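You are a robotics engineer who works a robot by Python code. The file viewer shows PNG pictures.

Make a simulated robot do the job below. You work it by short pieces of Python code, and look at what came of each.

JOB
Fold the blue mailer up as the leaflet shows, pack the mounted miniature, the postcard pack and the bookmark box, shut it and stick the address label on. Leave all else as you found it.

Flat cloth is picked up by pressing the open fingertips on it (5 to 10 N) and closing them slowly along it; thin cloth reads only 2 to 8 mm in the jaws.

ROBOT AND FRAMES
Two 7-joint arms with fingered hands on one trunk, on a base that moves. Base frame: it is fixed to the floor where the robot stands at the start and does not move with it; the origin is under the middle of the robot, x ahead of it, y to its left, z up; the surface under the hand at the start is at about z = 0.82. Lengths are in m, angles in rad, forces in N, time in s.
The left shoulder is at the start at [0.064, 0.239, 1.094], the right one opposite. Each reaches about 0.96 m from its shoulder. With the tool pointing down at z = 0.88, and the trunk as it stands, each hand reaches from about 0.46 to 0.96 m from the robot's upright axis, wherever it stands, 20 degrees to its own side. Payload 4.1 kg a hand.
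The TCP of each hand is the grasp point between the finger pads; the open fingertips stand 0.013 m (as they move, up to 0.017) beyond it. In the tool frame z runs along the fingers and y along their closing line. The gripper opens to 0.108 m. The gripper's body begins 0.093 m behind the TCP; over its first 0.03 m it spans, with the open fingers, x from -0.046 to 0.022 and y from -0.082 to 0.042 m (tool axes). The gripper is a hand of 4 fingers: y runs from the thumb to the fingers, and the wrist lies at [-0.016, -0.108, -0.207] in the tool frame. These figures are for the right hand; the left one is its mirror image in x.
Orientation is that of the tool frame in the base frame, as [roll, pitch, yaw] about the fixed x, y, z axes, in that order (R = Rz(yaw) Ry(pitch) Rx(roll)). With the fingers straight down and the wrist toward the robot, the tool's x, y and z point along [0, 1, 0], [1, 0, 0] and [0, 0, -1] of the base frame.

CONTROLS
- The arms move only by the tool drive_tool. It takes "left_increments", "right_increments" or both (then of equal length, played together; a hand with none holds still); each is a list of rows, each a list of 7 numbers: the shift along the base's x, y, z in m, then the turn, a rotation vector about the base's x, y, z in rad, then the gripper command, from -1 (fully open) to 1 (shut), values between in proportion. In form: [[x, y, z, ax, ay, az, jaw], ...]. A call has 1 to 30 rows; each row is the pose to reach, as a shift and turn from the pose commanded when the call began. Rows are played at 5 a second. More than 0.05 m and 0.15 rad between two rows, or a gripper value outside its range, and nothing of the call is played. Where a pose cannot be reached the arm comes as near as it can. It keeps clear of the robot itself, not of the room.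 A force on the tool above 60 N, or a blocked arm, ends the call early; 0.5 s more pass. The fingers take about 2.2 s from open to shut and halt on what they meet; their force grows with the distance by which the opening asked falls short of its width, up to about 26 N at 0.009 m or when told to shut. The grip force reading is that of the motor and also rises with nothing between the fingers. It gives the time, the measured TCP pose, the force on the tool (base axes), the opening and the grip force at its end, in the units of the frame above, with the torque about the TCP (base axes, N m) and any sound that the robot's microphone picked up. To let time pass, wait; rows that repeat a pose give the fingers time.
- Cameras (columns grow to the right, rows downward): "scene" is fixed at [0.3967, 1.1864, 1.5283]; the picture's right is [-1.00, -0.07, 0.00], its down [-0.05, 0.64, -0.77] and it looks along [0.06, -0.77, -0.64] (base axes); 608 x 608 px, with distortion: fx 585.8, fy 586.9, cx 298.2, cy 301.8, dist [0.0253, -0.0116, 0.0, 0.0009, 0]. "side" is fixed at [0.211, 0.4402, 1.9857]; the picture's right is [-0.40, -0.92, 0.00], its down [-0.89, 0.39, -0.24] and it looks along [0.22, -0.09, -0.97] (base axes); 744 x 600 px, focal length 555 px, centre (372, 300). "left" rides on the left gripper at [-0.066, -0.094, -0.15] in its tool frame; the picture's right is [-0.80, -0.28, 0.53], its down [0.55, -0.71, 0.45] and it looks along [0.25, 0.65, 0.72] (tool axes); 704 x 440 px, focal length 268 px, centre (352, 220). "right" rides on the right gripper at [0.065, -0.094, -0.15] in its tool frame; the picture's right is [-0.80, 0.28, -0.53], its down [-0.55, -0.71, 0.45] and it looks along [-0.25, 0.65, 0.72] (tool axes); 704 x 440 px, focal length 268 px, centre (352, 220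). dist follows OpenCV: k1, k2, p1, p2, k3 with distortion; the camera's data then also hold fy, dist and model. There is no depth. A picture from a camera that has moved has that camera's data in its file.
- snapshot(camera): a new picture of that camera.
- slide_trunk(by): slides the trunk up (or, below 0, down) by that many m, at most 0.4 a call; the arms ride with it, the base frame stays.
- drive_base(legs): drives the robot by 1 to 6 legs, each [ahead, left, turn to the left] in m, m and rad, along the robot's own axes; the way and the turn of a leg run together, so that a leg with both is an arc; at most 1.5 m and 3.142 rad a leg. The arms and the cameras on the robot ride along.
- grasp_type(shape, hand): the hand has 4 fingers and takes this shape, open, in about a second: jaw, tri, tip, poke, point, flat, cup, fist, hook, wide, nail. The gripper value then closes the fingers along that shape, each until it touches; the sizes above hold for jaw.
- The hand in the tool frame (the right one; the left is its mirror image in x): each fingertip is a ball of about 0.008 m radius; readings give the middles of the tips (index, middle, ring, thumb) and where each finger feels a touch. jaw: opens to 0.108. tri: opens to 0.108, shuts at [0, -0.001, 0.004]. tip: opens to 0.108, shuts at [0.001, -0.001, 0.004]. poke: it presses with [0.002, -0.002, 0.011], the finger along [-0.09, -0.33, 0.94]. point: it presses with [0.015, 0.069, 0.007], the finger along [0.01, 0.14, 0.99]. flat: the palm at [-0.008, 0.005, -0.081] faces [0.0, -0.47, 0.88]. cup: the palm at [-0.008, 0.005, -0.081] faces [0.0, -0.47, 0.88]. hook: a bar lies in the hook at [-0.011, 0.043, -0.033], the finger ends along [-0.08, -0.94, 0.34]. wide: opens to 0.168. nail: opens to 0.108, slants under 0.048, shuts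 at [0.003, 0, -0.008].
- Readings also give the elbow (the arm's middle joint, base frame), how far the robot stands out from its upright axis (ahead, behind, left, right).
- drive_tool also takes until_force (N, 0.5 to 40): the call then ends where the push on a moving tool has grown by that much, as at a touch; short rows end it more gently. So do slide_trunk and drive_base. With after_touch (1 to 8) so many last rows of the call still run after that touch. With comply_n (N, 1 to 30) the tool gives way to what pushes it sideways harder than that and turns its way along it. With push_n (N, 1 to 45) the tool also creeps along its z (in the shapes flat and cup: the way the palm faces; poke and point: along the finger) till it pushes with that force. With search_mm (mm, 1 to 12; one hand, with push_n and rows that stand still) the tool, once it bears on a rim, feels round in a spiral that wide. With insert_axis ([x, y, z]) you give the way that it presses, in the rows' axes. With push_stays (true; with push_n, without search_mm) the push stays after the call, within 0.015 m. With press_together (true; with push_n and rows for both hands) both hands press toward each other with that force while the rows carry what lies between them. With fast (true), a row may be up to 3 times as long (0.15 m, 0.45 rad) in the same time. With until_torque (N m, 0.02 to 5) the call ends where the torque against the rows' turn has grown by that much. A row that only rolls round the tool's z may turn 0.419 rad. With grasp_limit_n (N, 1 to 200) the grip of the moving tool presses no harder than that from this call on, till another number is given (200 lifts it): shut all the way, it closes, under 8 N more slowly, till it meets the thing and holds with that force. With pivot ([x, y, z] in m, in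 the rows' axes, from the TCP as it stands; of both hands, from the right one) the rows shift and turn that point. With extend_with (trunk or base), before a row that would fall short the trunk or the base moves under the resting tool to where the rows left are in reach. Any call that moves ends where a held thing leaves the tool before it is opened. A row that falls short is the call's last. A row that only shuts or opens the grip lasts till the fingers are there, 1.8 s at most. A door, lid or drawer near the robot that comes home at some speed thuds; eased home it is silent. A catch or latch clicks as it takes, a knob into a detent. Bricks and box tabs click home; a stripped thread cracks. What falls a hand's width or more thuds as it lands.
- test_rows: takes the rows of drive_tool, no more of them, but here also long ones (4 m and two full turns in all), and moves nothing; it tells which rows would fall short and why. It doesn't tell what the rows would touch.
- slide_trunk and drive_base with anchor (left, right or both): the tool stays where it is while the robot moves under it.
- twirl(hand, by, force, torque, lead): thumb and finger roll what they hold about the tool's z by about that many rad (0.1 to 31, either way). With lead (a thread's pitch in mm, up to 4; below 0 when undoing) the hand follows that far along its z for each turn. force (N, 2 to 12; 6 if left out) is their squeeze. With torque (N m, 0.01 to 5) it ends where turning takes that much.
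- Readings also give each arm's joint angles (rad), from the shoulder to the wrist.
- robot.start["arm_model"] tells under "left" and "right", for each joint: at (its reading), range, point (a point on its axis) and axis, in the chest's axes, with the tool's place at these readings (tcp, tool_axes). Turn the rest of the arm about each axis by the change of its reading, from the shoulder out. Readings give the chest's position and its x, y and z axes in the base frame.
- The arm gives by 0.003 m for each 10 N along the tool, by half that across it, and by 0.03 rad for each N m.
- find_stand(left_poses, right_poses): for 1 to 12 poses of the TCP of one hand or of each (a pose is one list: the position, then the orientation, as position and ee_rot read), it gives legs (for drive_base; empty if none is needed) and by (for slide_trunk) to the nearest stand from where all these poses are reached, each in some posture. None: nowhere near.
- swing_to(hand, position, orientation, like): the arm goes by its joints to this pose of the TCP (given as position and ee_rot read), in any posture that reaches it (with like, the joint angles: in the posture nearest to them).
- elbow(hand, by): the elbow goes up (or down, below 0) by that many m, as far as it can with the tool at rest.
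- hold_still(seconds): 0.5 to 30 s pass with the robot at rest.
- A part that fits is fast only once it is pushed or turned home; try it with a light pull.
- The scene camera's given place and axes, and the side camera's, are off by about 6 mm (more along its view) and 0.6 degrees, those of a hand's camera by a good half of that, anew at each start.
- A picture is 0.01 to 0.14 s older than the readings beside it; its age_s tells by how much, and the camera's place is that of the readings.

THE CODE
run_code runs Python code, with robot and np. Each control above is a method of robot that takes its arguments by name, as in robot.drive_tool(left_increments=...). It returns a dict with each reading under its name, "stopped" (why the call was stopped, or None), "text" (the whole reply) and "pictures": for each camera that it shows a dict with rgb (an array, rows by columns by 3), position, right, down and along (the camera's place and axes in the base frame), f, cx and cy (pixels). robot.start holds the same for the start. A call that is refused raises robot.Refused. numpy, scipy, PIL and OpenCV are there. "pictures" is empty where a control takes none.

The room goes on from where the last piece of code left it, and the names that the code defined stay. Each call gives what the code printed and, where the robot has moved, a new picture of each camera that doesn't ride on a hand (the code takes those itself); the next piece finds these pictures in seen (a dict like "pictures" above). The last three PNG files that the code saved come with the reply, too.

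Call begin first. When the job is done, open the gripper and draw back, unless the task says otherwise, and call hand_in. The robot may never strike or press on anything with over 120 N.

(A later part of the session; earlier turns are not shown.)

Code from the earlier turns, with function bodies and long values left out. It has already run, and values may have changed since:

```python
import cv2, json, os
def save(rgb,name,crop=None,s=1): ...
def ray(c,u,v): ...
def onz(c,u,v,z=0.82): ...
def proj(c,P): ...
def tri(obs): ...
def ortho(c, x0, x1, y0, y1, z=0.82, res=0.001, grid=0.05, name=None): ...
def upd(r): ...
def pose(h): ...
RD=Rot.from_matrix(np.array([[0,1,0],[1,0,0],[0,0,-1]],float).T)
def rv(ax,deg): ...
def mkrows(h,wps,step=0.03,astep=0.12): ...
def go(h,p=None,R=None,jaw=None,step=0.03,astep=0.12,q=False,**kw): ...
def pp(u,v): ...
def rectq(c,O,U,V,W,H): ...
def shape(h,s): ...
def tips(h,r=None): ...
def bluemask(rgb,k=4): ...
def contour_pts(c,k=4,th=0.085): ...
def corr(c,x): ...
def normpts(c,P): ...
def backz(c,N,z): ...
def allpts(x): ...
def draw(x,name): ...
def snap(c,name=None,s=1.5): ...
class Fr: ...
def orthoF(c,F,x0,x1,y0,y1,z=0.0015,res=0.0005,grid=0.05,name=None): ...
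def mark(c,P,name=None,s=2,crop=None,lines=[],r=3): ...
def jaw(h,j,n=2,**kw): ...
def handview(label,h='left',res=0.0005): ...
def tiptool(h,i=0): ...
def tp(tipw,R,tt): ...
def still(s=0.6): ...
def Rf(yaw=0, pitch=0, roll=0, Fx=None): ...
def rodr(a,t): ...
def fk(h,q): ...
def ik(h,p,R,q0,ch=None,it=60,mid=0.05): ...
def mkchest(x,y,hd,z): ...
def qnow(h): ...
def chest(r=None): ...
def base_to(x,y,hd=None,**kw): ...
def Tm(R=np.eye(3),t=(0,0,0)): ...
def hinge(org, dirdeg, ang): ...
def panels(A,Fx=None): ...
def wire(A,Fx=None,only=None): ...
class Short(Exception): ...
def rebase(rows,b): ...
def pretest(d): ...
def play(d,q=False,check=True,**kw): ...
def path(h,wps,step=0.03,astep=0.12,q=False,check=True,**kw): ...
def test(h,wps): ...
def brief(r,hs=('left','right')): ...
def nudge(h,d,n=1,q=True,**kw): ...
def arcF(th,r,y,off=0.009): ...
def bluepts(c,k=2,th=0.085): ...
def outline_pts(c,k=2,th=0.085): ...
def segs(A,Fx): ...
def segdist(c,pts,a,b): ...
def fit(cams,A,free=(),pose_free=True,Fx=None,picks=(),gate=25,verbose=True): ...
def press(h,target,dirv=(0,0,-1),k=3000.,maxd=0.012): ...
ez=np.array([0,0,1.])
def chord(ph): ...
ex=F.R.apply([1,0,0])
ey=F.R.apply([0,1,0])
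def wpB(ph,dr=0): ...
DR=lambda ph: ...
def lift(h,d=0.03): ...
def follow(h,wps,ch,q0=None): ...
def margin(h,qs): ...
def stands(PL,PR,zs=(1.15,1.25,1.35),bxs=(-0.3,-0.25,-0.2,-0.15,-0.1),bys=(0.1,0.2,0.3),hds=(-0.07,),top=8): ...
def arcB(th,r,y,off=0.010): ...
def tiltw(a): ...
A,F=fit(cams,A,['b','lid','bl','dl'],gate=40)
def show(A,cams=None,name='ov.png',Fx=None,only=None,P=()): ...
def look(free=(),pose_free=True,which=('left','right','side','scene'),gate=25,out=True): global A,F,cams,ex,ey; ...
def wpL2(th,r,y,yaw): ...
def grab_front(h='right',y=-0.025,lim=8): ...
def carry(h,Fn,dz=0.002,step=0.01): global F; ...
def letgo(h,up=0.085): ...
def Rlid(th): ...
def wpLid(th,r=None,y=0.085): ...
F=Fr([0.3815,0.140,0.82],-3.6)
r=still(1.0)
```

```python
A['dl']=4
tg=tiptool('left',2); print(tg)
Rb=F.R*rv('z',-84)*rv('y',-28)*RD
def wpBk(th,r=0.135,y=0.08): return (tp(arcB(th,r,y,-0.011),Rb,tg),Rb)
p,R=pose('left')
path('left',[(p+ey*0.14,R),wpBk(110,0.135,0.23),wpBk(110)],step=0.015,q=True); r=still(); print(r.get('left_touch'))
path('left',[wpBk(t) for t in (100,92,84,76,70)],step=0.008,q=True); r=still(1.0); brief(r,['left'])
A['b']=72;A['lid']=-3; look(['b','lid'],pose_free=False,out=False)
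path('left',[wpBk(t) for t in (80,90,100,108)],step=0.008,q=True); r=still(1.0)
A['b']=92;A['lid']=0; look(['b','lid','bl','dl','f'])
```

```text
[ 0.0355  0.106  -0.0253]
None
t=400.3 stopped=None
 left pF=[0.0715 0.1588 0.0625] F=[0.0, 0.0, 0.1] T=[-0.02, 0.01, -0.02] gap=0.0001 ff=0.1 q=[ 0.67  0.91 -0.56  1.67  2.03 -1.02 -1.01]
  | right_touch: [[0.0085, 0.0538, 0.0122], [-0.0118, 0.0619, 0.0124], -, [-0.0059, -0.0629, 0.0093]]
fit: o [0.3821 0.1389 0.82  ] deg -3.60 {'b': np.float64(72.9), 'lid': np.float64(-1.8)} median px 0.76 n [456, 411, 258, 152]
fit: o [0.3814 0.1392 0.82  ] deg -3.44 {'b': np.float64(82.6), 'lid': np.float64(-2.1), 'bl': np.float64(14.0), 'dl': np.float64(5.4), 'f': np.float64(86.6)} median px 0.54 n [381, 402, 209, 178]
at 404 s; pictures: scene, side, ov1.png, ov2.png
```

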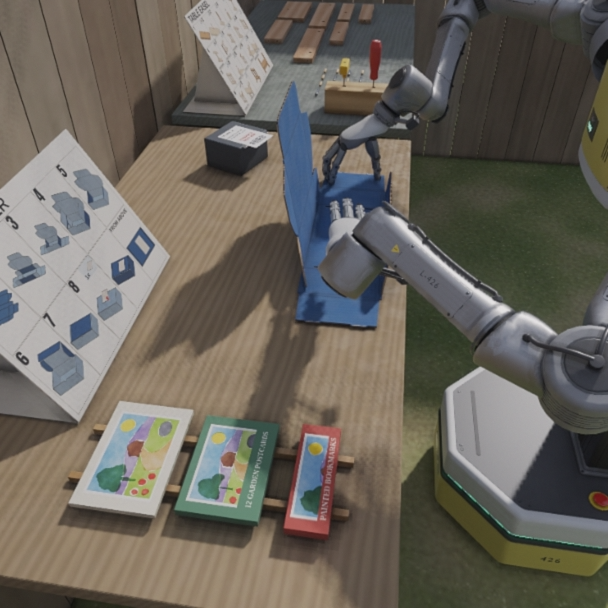

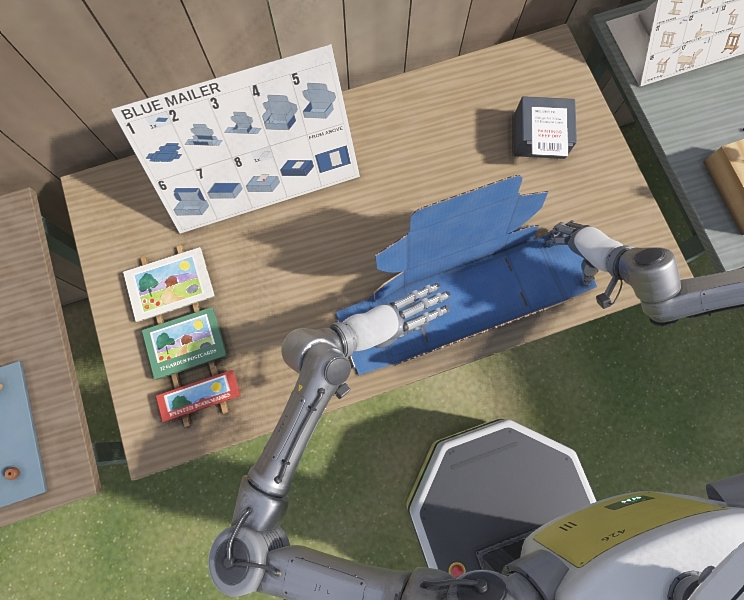

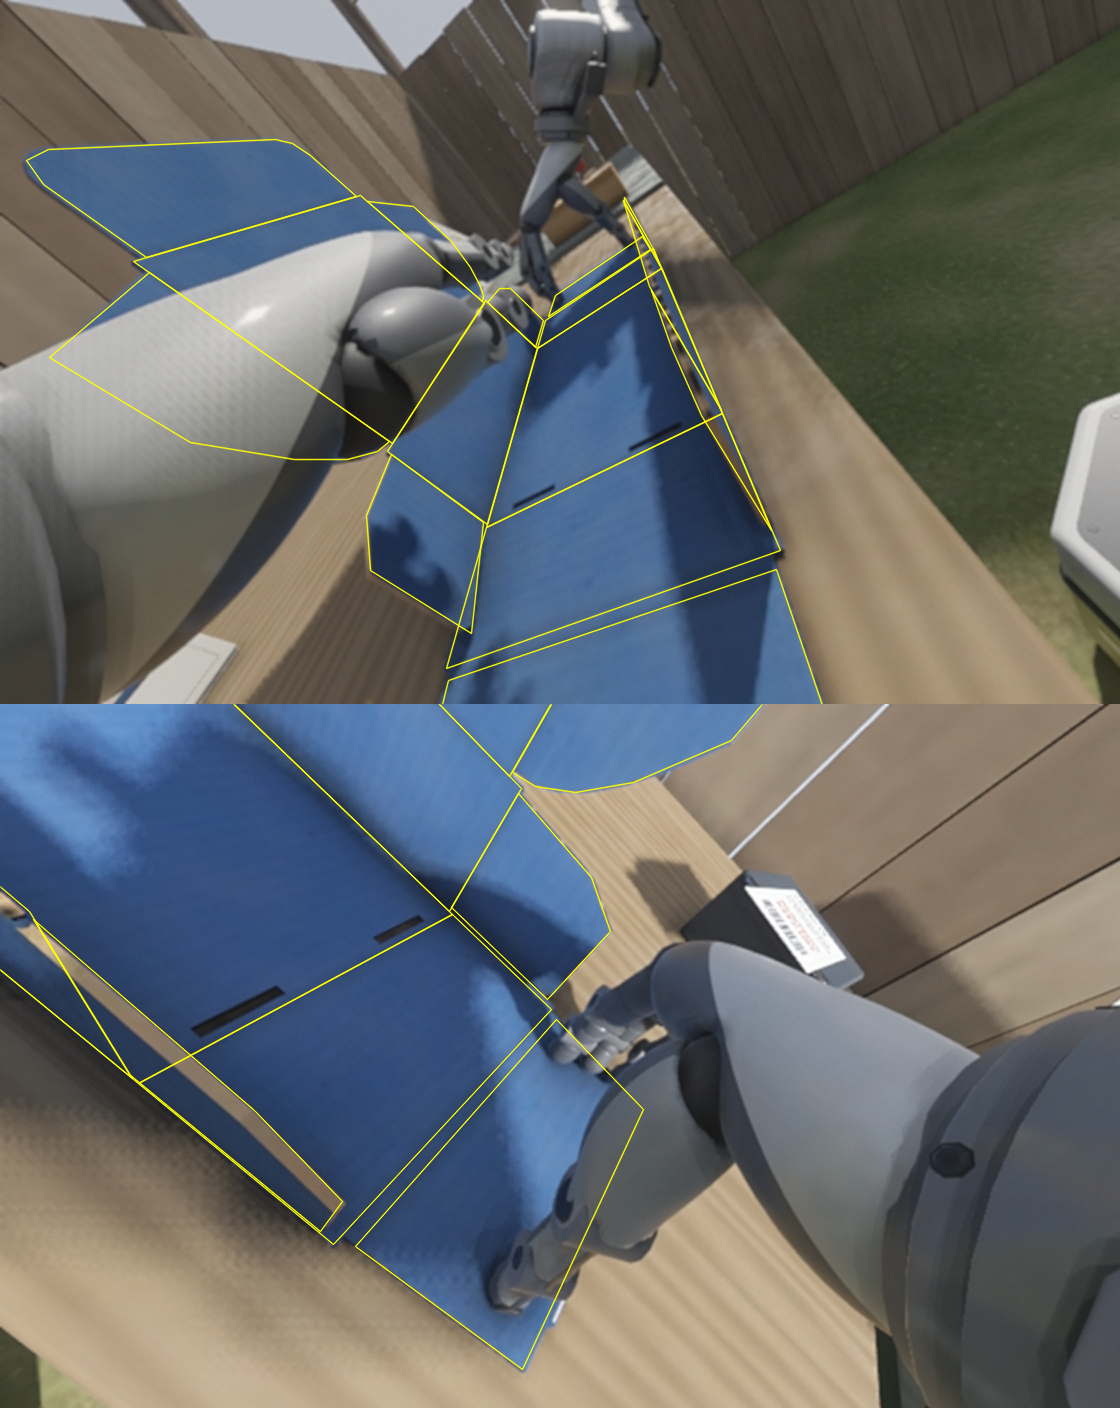

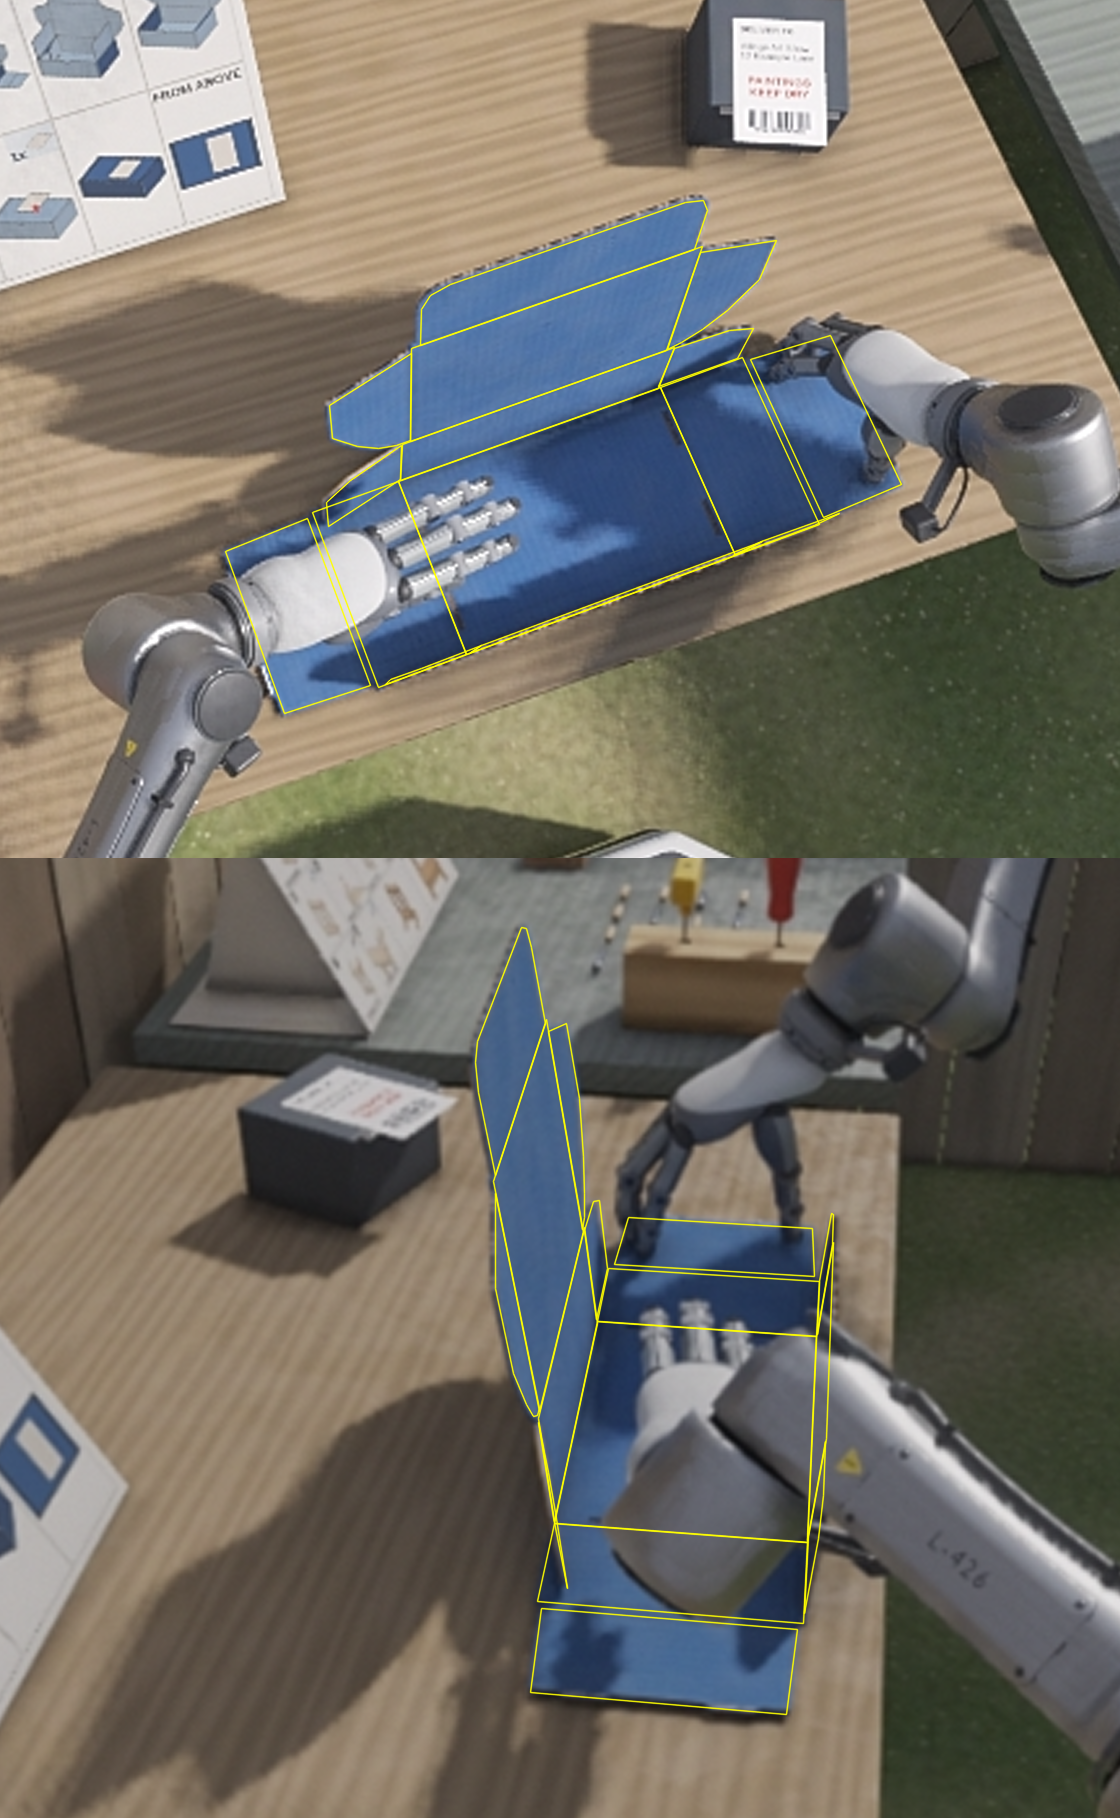

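```python
p,R=pose('left'); path('left',[(p+ey*0.17,R)],step=0.02,q=True)
shape('left','point'); still(1.0); tpl=tiptool('left',0); print(tpl)
def earpt(k,al,r=0.055,z=0.036,off=0.010):
    a=dict(A); a[k]=al; T=panels(a)[0][k]; sg={'fl':1,'fr':-1,'bl':-1,'br':1}[k]
    return (T@[r,sg*z,-off,1])[:3]
def Rear(k,al):
    s=1 if k[1]=='l' else -1
    yaw=np.interp(al,[0,125],[-95,-65]) if k[0]=='b' else np.interp(al,[0,125],[-45,-98])
    return Rf(s*yaw,22)
def wpEar(k,al,tt,**kw):
    R=Rear(k,al); return (tp(earpt(k,al,**kw),R,tt),R)
print([F.l(earpt('bl',a)) for a in (0,90,125)],[F.l(earpt('fl',a)) for a in (0,90,125)])
p0,R0=wpEar('bl',-8,tpl)
pre=[(p0+ey*0.09+ez*0.04,R0),(p0+ey*0.05,R0),(p0,R0)]
if test('left',pre+[wpEar('bl',a,tpl) for a in range(10,131,15)]):
    path('left',pre,step=0.02,q=True); r=still(); print(r.get('left_touch'))
    path('left',[wpEar('bl',a,tpl) for a in (10,25,40,55,70,85)],step=0.007,q=True); r=still(); brief(r,['left'])
    A['bl']=85; look(['b','lid','bl'])
```

```text
left point tips [[-0.0148, 0.0652, 0.0019], [0.0115, -0.008, -0.0551], [0.0266, -0.0101, -0.0647], [-0.0116, 0.0358, -0.0276]] gap 0.0001
[-0.0159  0.0678  0.0001]
[array([0.0921, 0.1718, 0.0354]), array([0.0276, 0.1268, 0.0438]), array([0.0318, 0.0934, 0.0433])] [array([-0.0896,  0.1718,  0.0364]), array([-0.0247,  0.1268,  0.0402]), array([-0.0289,  0.0934,  0.0399])]
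every row is in reach
None
t=418.4 stopped=None
 left pF=[0.0261 0.1979 0.0181] F=[-0.5, 0.3, -0.3] T=[0.02, 0.02, 0.01] gap=0.0001 ff=0.1 q=[ 0.49  1.04 -0.57  1.91  1.81 -0.84 -0.8 ]
  | left_touch: [[-0.0204, 0.0746, 0.0049], -, -, -]
  | right_touch: [[0.0088, 0.0551, 0.0103], [-0.0109, 0.0618, 0.012], -, [-0.0054, -0.0637, 0.0103]]
fit: o [0.3808 0.1394 0.82  ] deg -3.17 {'b': np.float64(91.2), 'lid': np.float64(-2.0), 'bl': np.float64(86.7)} median px 0.65 n [465, 407, 234, 174]
at 418 s; pictures: scene, side, ov1.png, ov2.png
```

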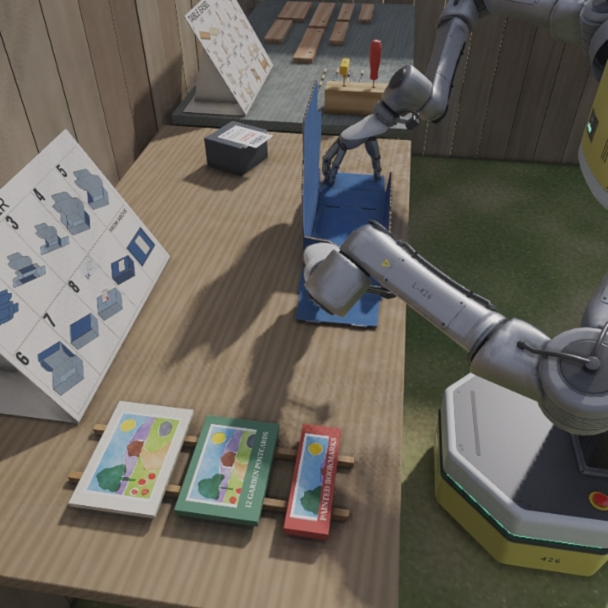

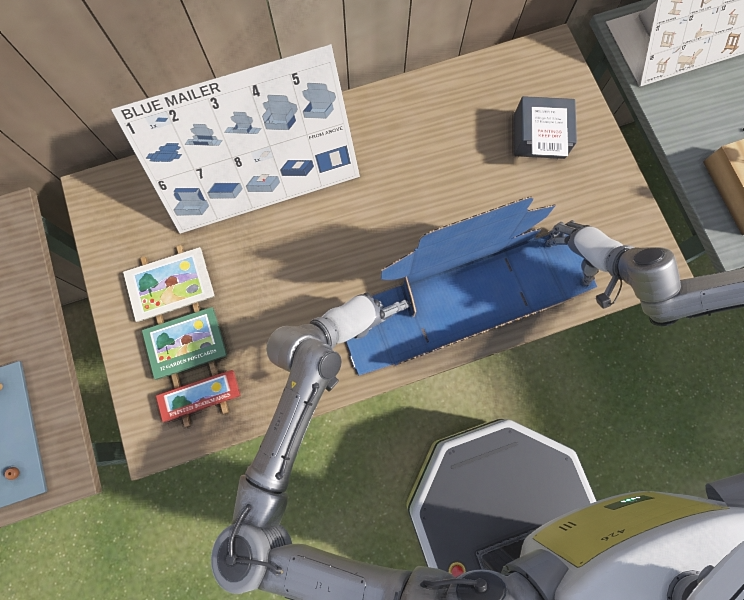

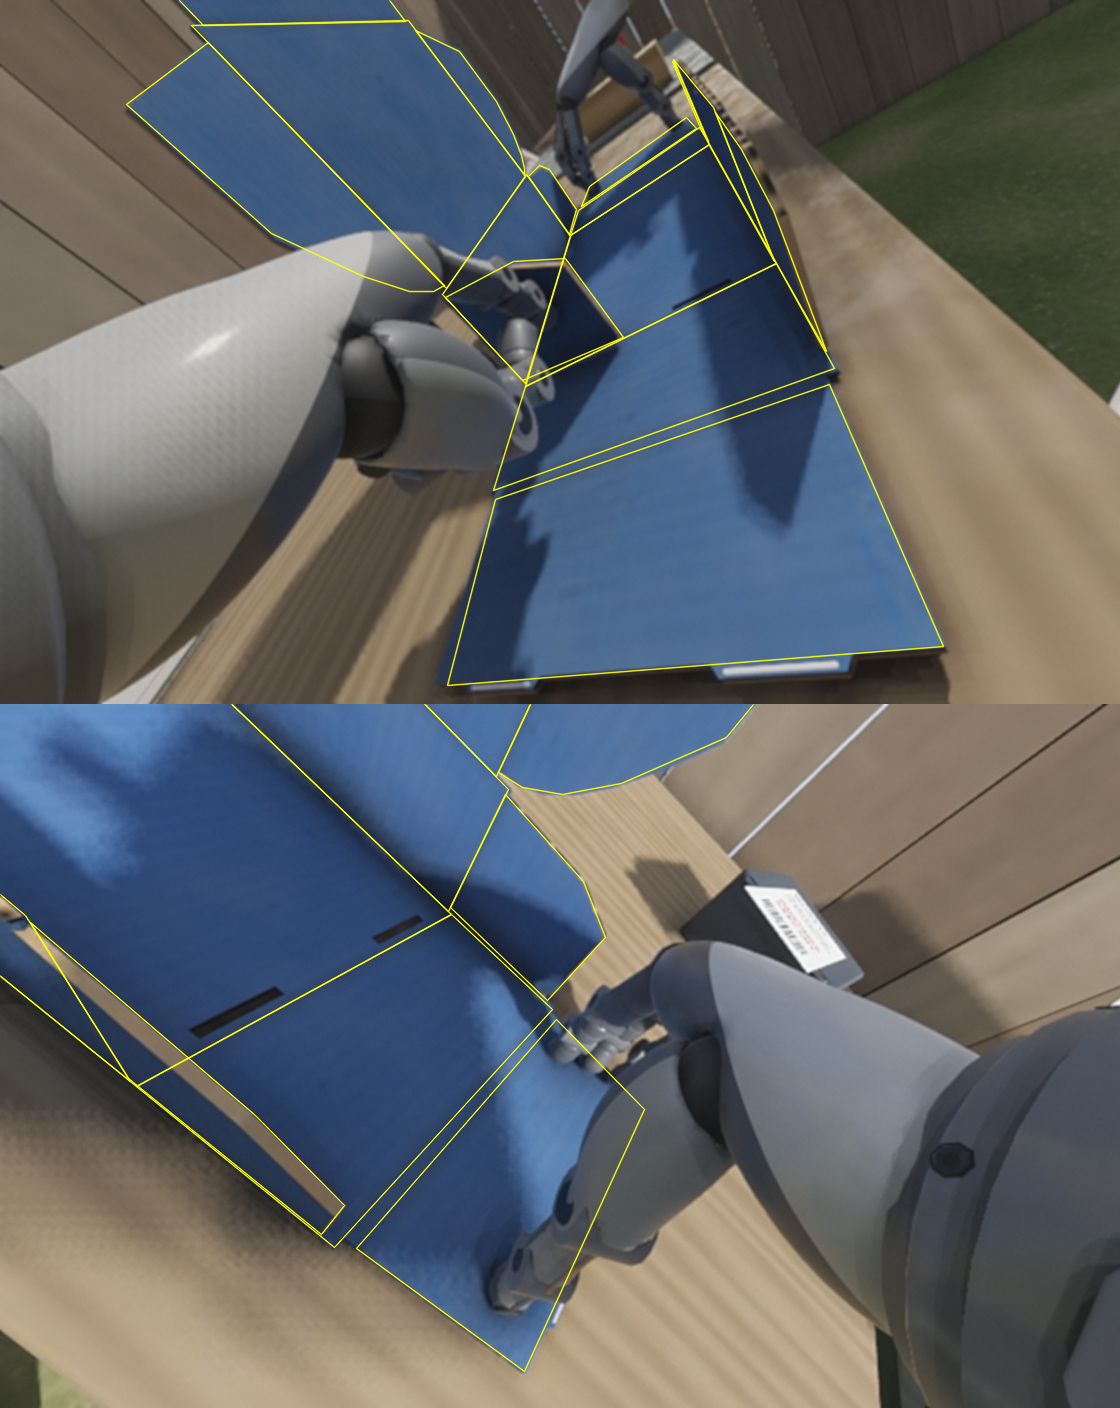

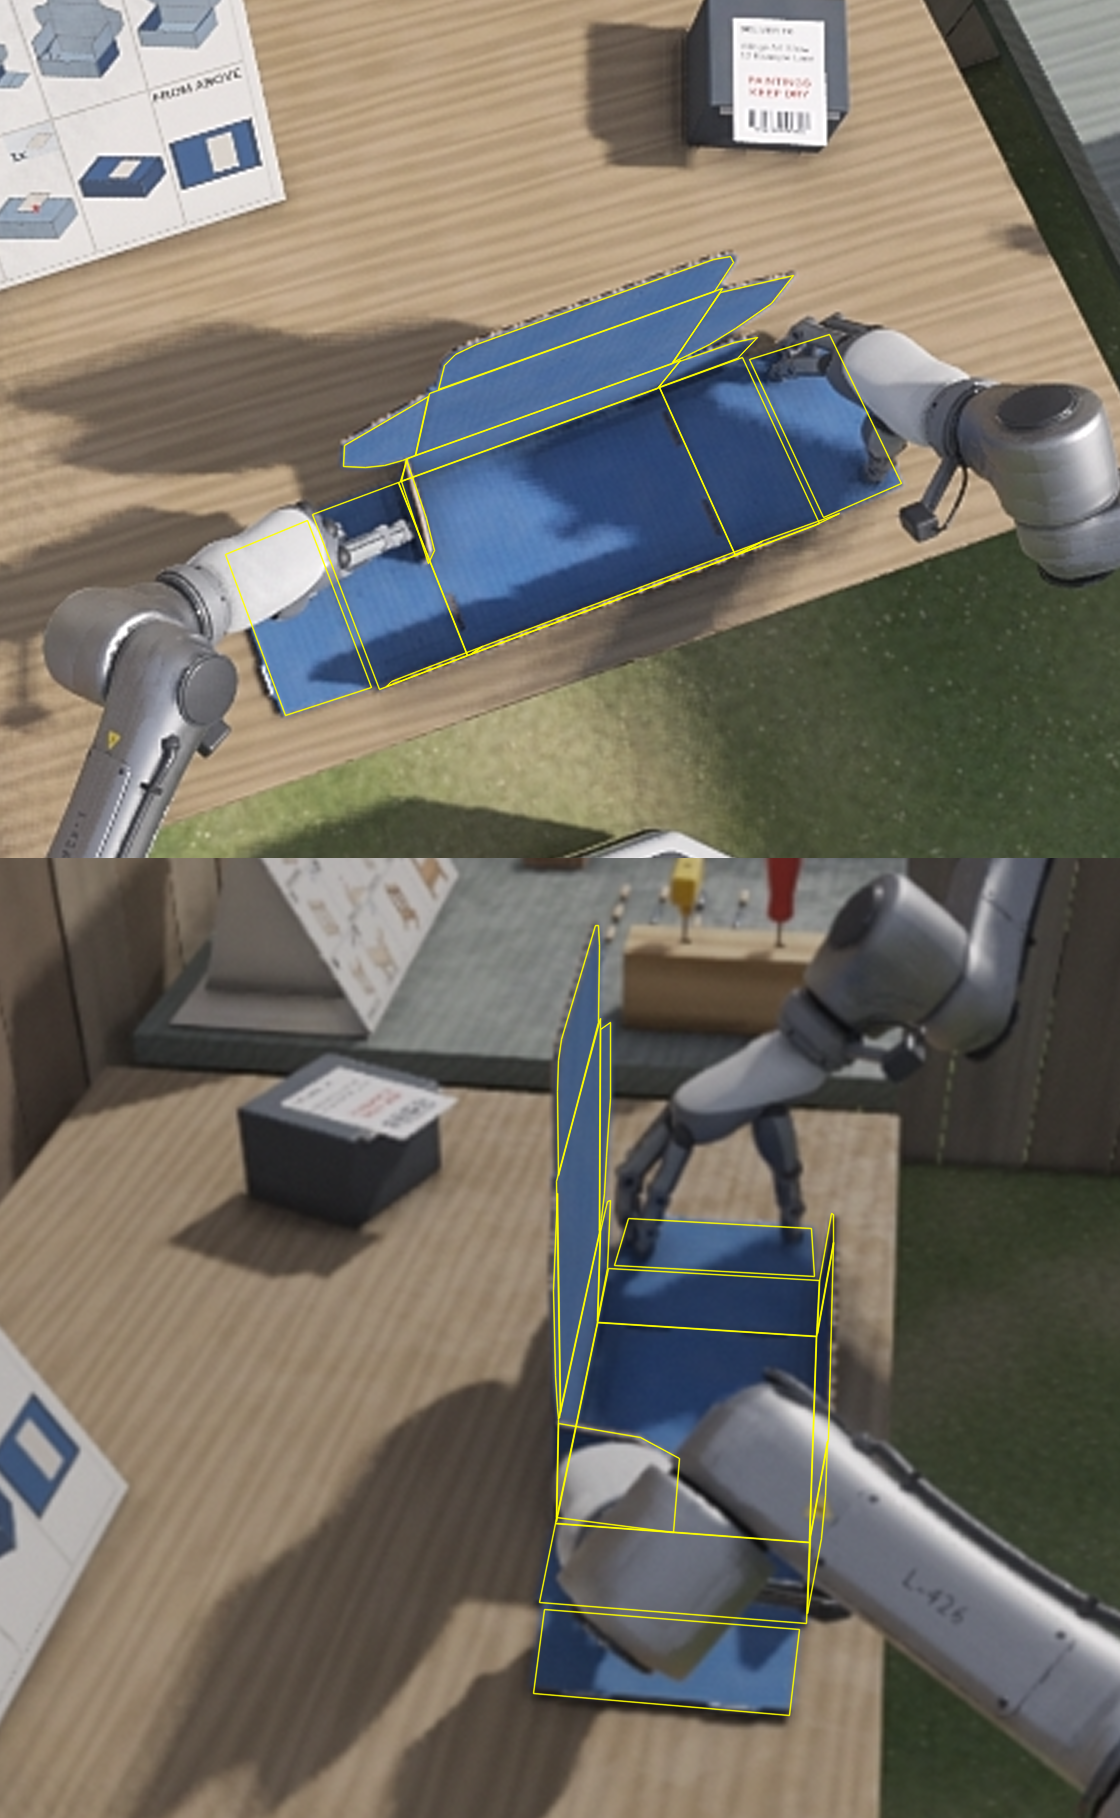

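```python
_outline=outline_pts
def ridge_pts(c):
    s=bluemask(c['rgb'],2); m=(s>0.11).astype(np.uint8)
    k=cv2.getStructuringElement(cv2.MORPH_ELLIPSE,(17,17))
    cl=cv2.morphologyEx(m,cv2.MORPH_CLOSE,k); r=(cl>0)&(s<0.03)
    r&=cv2.erode(cl,np.ones((3,3)))>0
    v,u=np.nonzero(r); P=np.stack([(u+0.5)/2-0.5,(v+0.5)/2-0.5],1)
    if len(P)>150: P=P[np.random.default_rng(0).choice(len(P),150,replace=False)]
    return P
def outline_pts(c): return np.vstack([_outline(c),ridge_pts(c)])
def segs(A,Fx):
    W=panels(A,Fx)[2]; a=[w for w in W.values()]; b=[np.roll(w,-1,0) for w in W.values()]
    for sy in (1,-1):
        for sx in (1,-1):
            a.append(Fx.w(sx*0.025,sy*0.114,0.001)[None]); b.append(Fx.w(sx*0.057,sy*0.114,0.001)[None])
    return np.vstack(a),np.vstack(b)
path('left',[wpEar('bl',a,tpl) for a in (95,105,115,122)],step=0.007,q=True); r=still(); brief(r,['left'])
A['bl']=124; look(['b','bl'],out=False)
path('left',[wpEar('bl',a,tpl) for a in (110,95,80,68)],step=0.008,q=True); r=still()
A['bl']=88; look(['b','lid','bl'])
```

```text
t=421.0 stopped=None
 left pF=[0.0135 0.1602 0.0112] F=[-0.1, 0.8, 0.9] T=[0.01, -0.04, 0.01] gap=0.1035 ff=0.1 q=[ 0.44  1.02 -0.67  2.08  1.39 -0.65 -0.37]
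  | left_touch: [[-0.0108, 0.0751, 0.0052], -, -, -]
  | right_touch: [[0.0095, 0.0549, 0.0102], [-0.0109, 0.0626, 0.0113], -, [-0.0052, -0.0634, 0.0102]]
fit: o [0.3811 0.1403 0.82  ] deg -3.23 {'b': np.float64(90.7), 'bl': np.float64(121.3)} median px 0.70 n [711, 558, 347, 249]
fit: o [0.3806 0.139  0.82  ] deg -3.30 {'b': np.float64(90.2), 'lid': np.float64(-1.4), 'bl': np.float64(82.5)} median px 0.72 n [587, 556, 355, 200]
at 424 s; pictures: scene, side, ov1.png, ov2.png
```

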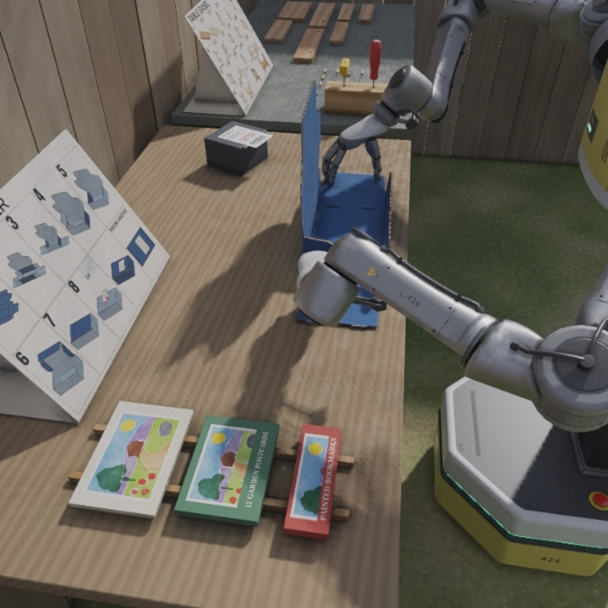

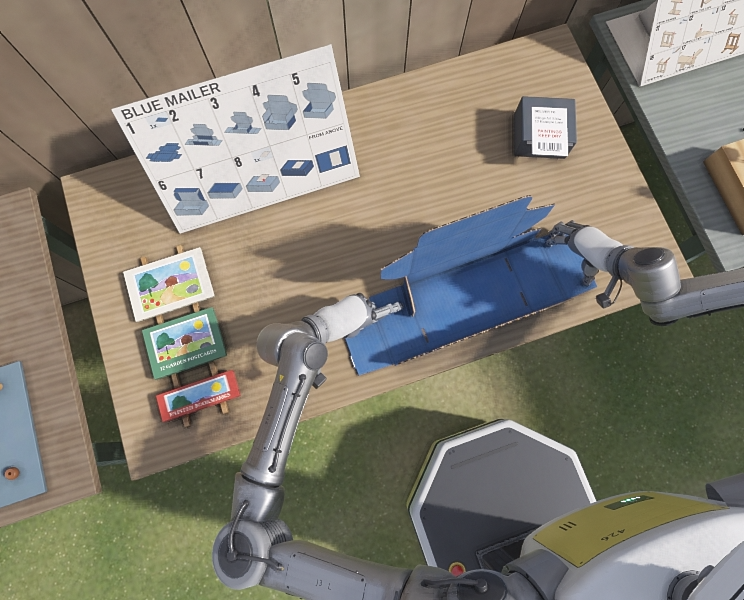

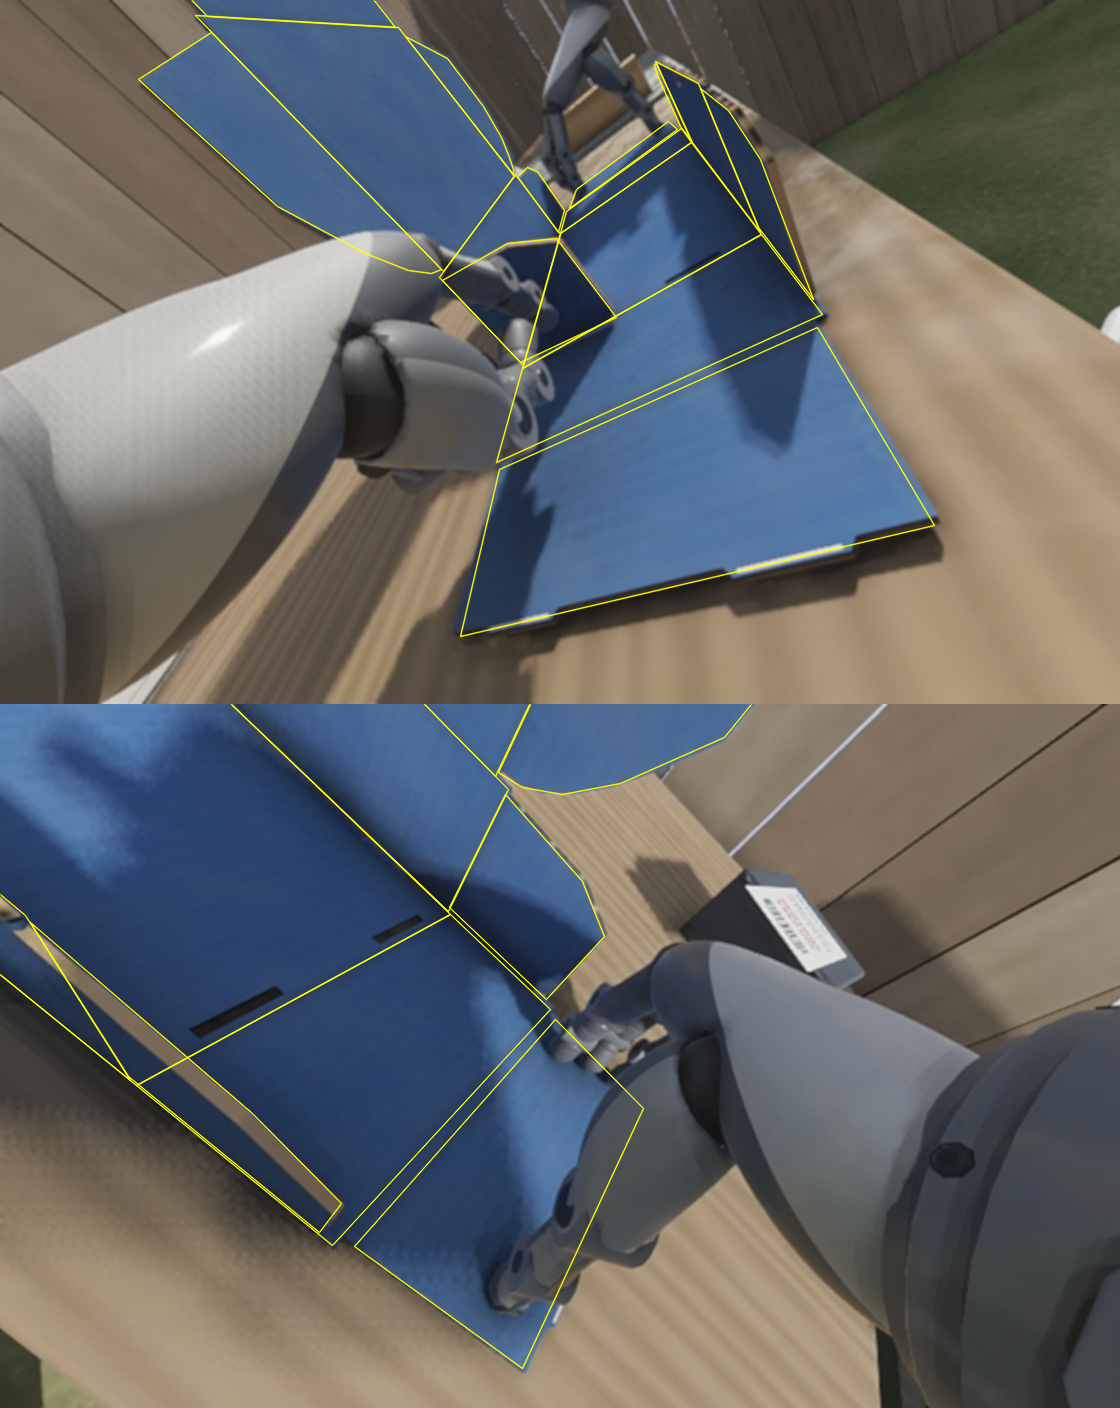

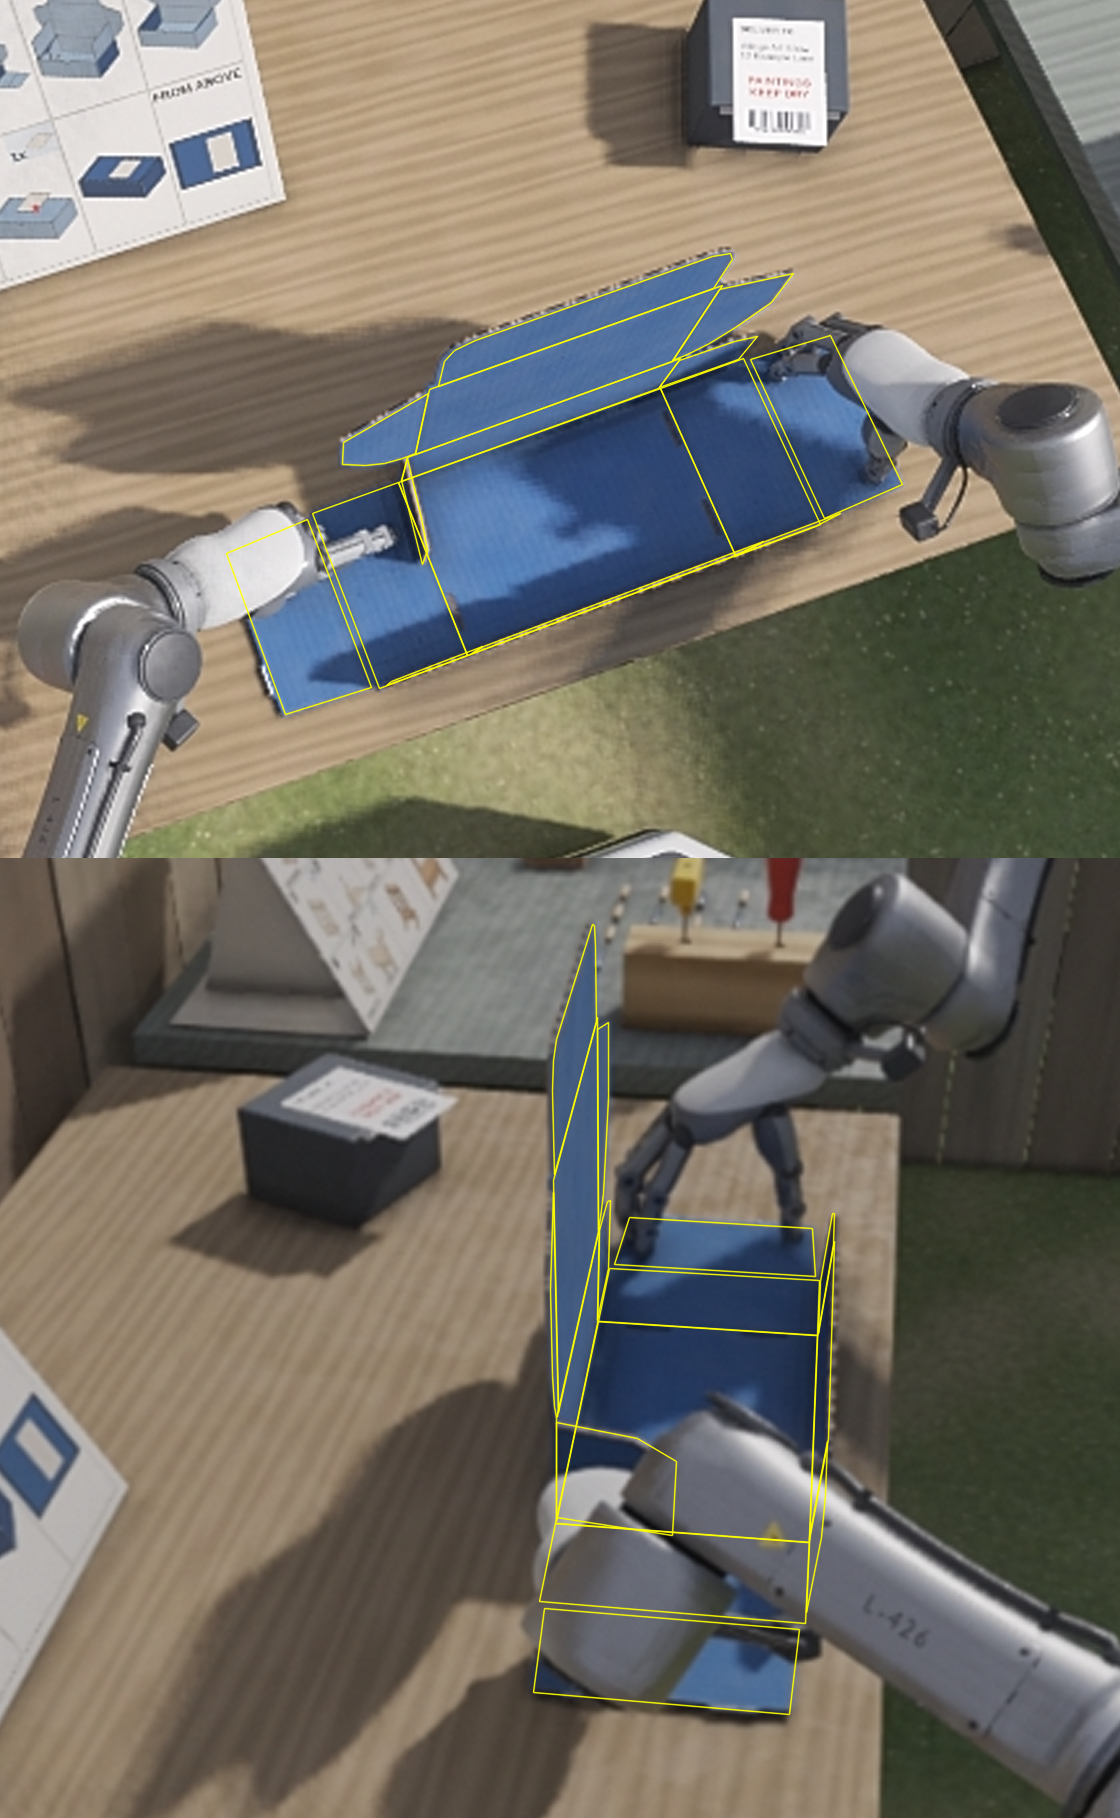

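```python
path('left',[wpEar('bl',a,tpl) for a in (80,95,110,120,126,130)],step=0.007,q=True); r=still(0.8)
path('left',[wpEar('bl',a,tpl) for a in (115,100,85,70)],step=0.008,q=True); r=still()
A['bl']=88; look(['b','bl','f'],out=False)
p0,R0=wpEar('fl',-12,tpl); p,R=pose('left')
pre=[(p+ey*0.07+ez*0.02,R),(p0+ey*0.07+ez*0.02-ex*0.02,R0),(p0+ey*0.03-ex*0.015,R0),(p0,R0)]
if test('left',pre+[wpEar('fl',a,tpl) for a in range(10,131,15)]):
    path('left',pre,step=0.02,q=True); r=still(); print(r.get('left_touch'))
    path('left',[wpEar('fl',a,tpl) for a in (0,10,25,40,55,70,85,100,112,122,127)],step=0.007,q=True); r=still(); brief(r,['left'])
    A['fl']=126; look(['f','fl'],out=False)
    path('left',[wpEar('fl',a,tpl) for a in (115,100,85,70)],step=0.008,q=True); r=still()
    A['fl']=87; look(['b','f','bl','fl'])
```

```text
fit: o [0.3806 0.1405 0.82  ] deg -3.45 {'b': np.float64(88.2), 'bl': np.float64(91.8), 'f': np.float64(86.7)} median px 0.78 n [588, 558, 352, 212]
every row is in reach
None
t=442.4 stopped=None
 left pF=[-0.0044  0.1535  0.0157] F=[0.3, 0.3, 0.2] T=[-0.05, -0.01, 0.01] gap=0.1037 ff=0.2 q=[ 0.68  0.98 -0.72  1.78  2.07 -1.09 -1.14]
  | left_touch: [[-0.0196, 0.0738, 0.0054], -, -, -]
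  | right_touch: [[0.0092, 0.0567, 0.0118], [-0.0111, 0.0621, 0.0105], -, [-0.0057, -0.0646, 0.0088]]
fit: o [0.3805 0.1403 0.82  ] deg -3.36 {'f': np.float64(86.8), 'fl': np.float64(125.8)} median px 0.74 n [341, 558, 356, 228]
fit: o [0.3818 0.1404 0.82  ] deg -3.69 {'b': np.float64(88.4), 'f': np.float64(86.3), 'bl': np.float64(92.5), 'fl': np.float64(86.6)} median px 0.74 n [480, 559, 366, 245]
at 446 s; pictures: scene, side, ov1.png, ov2.png
```

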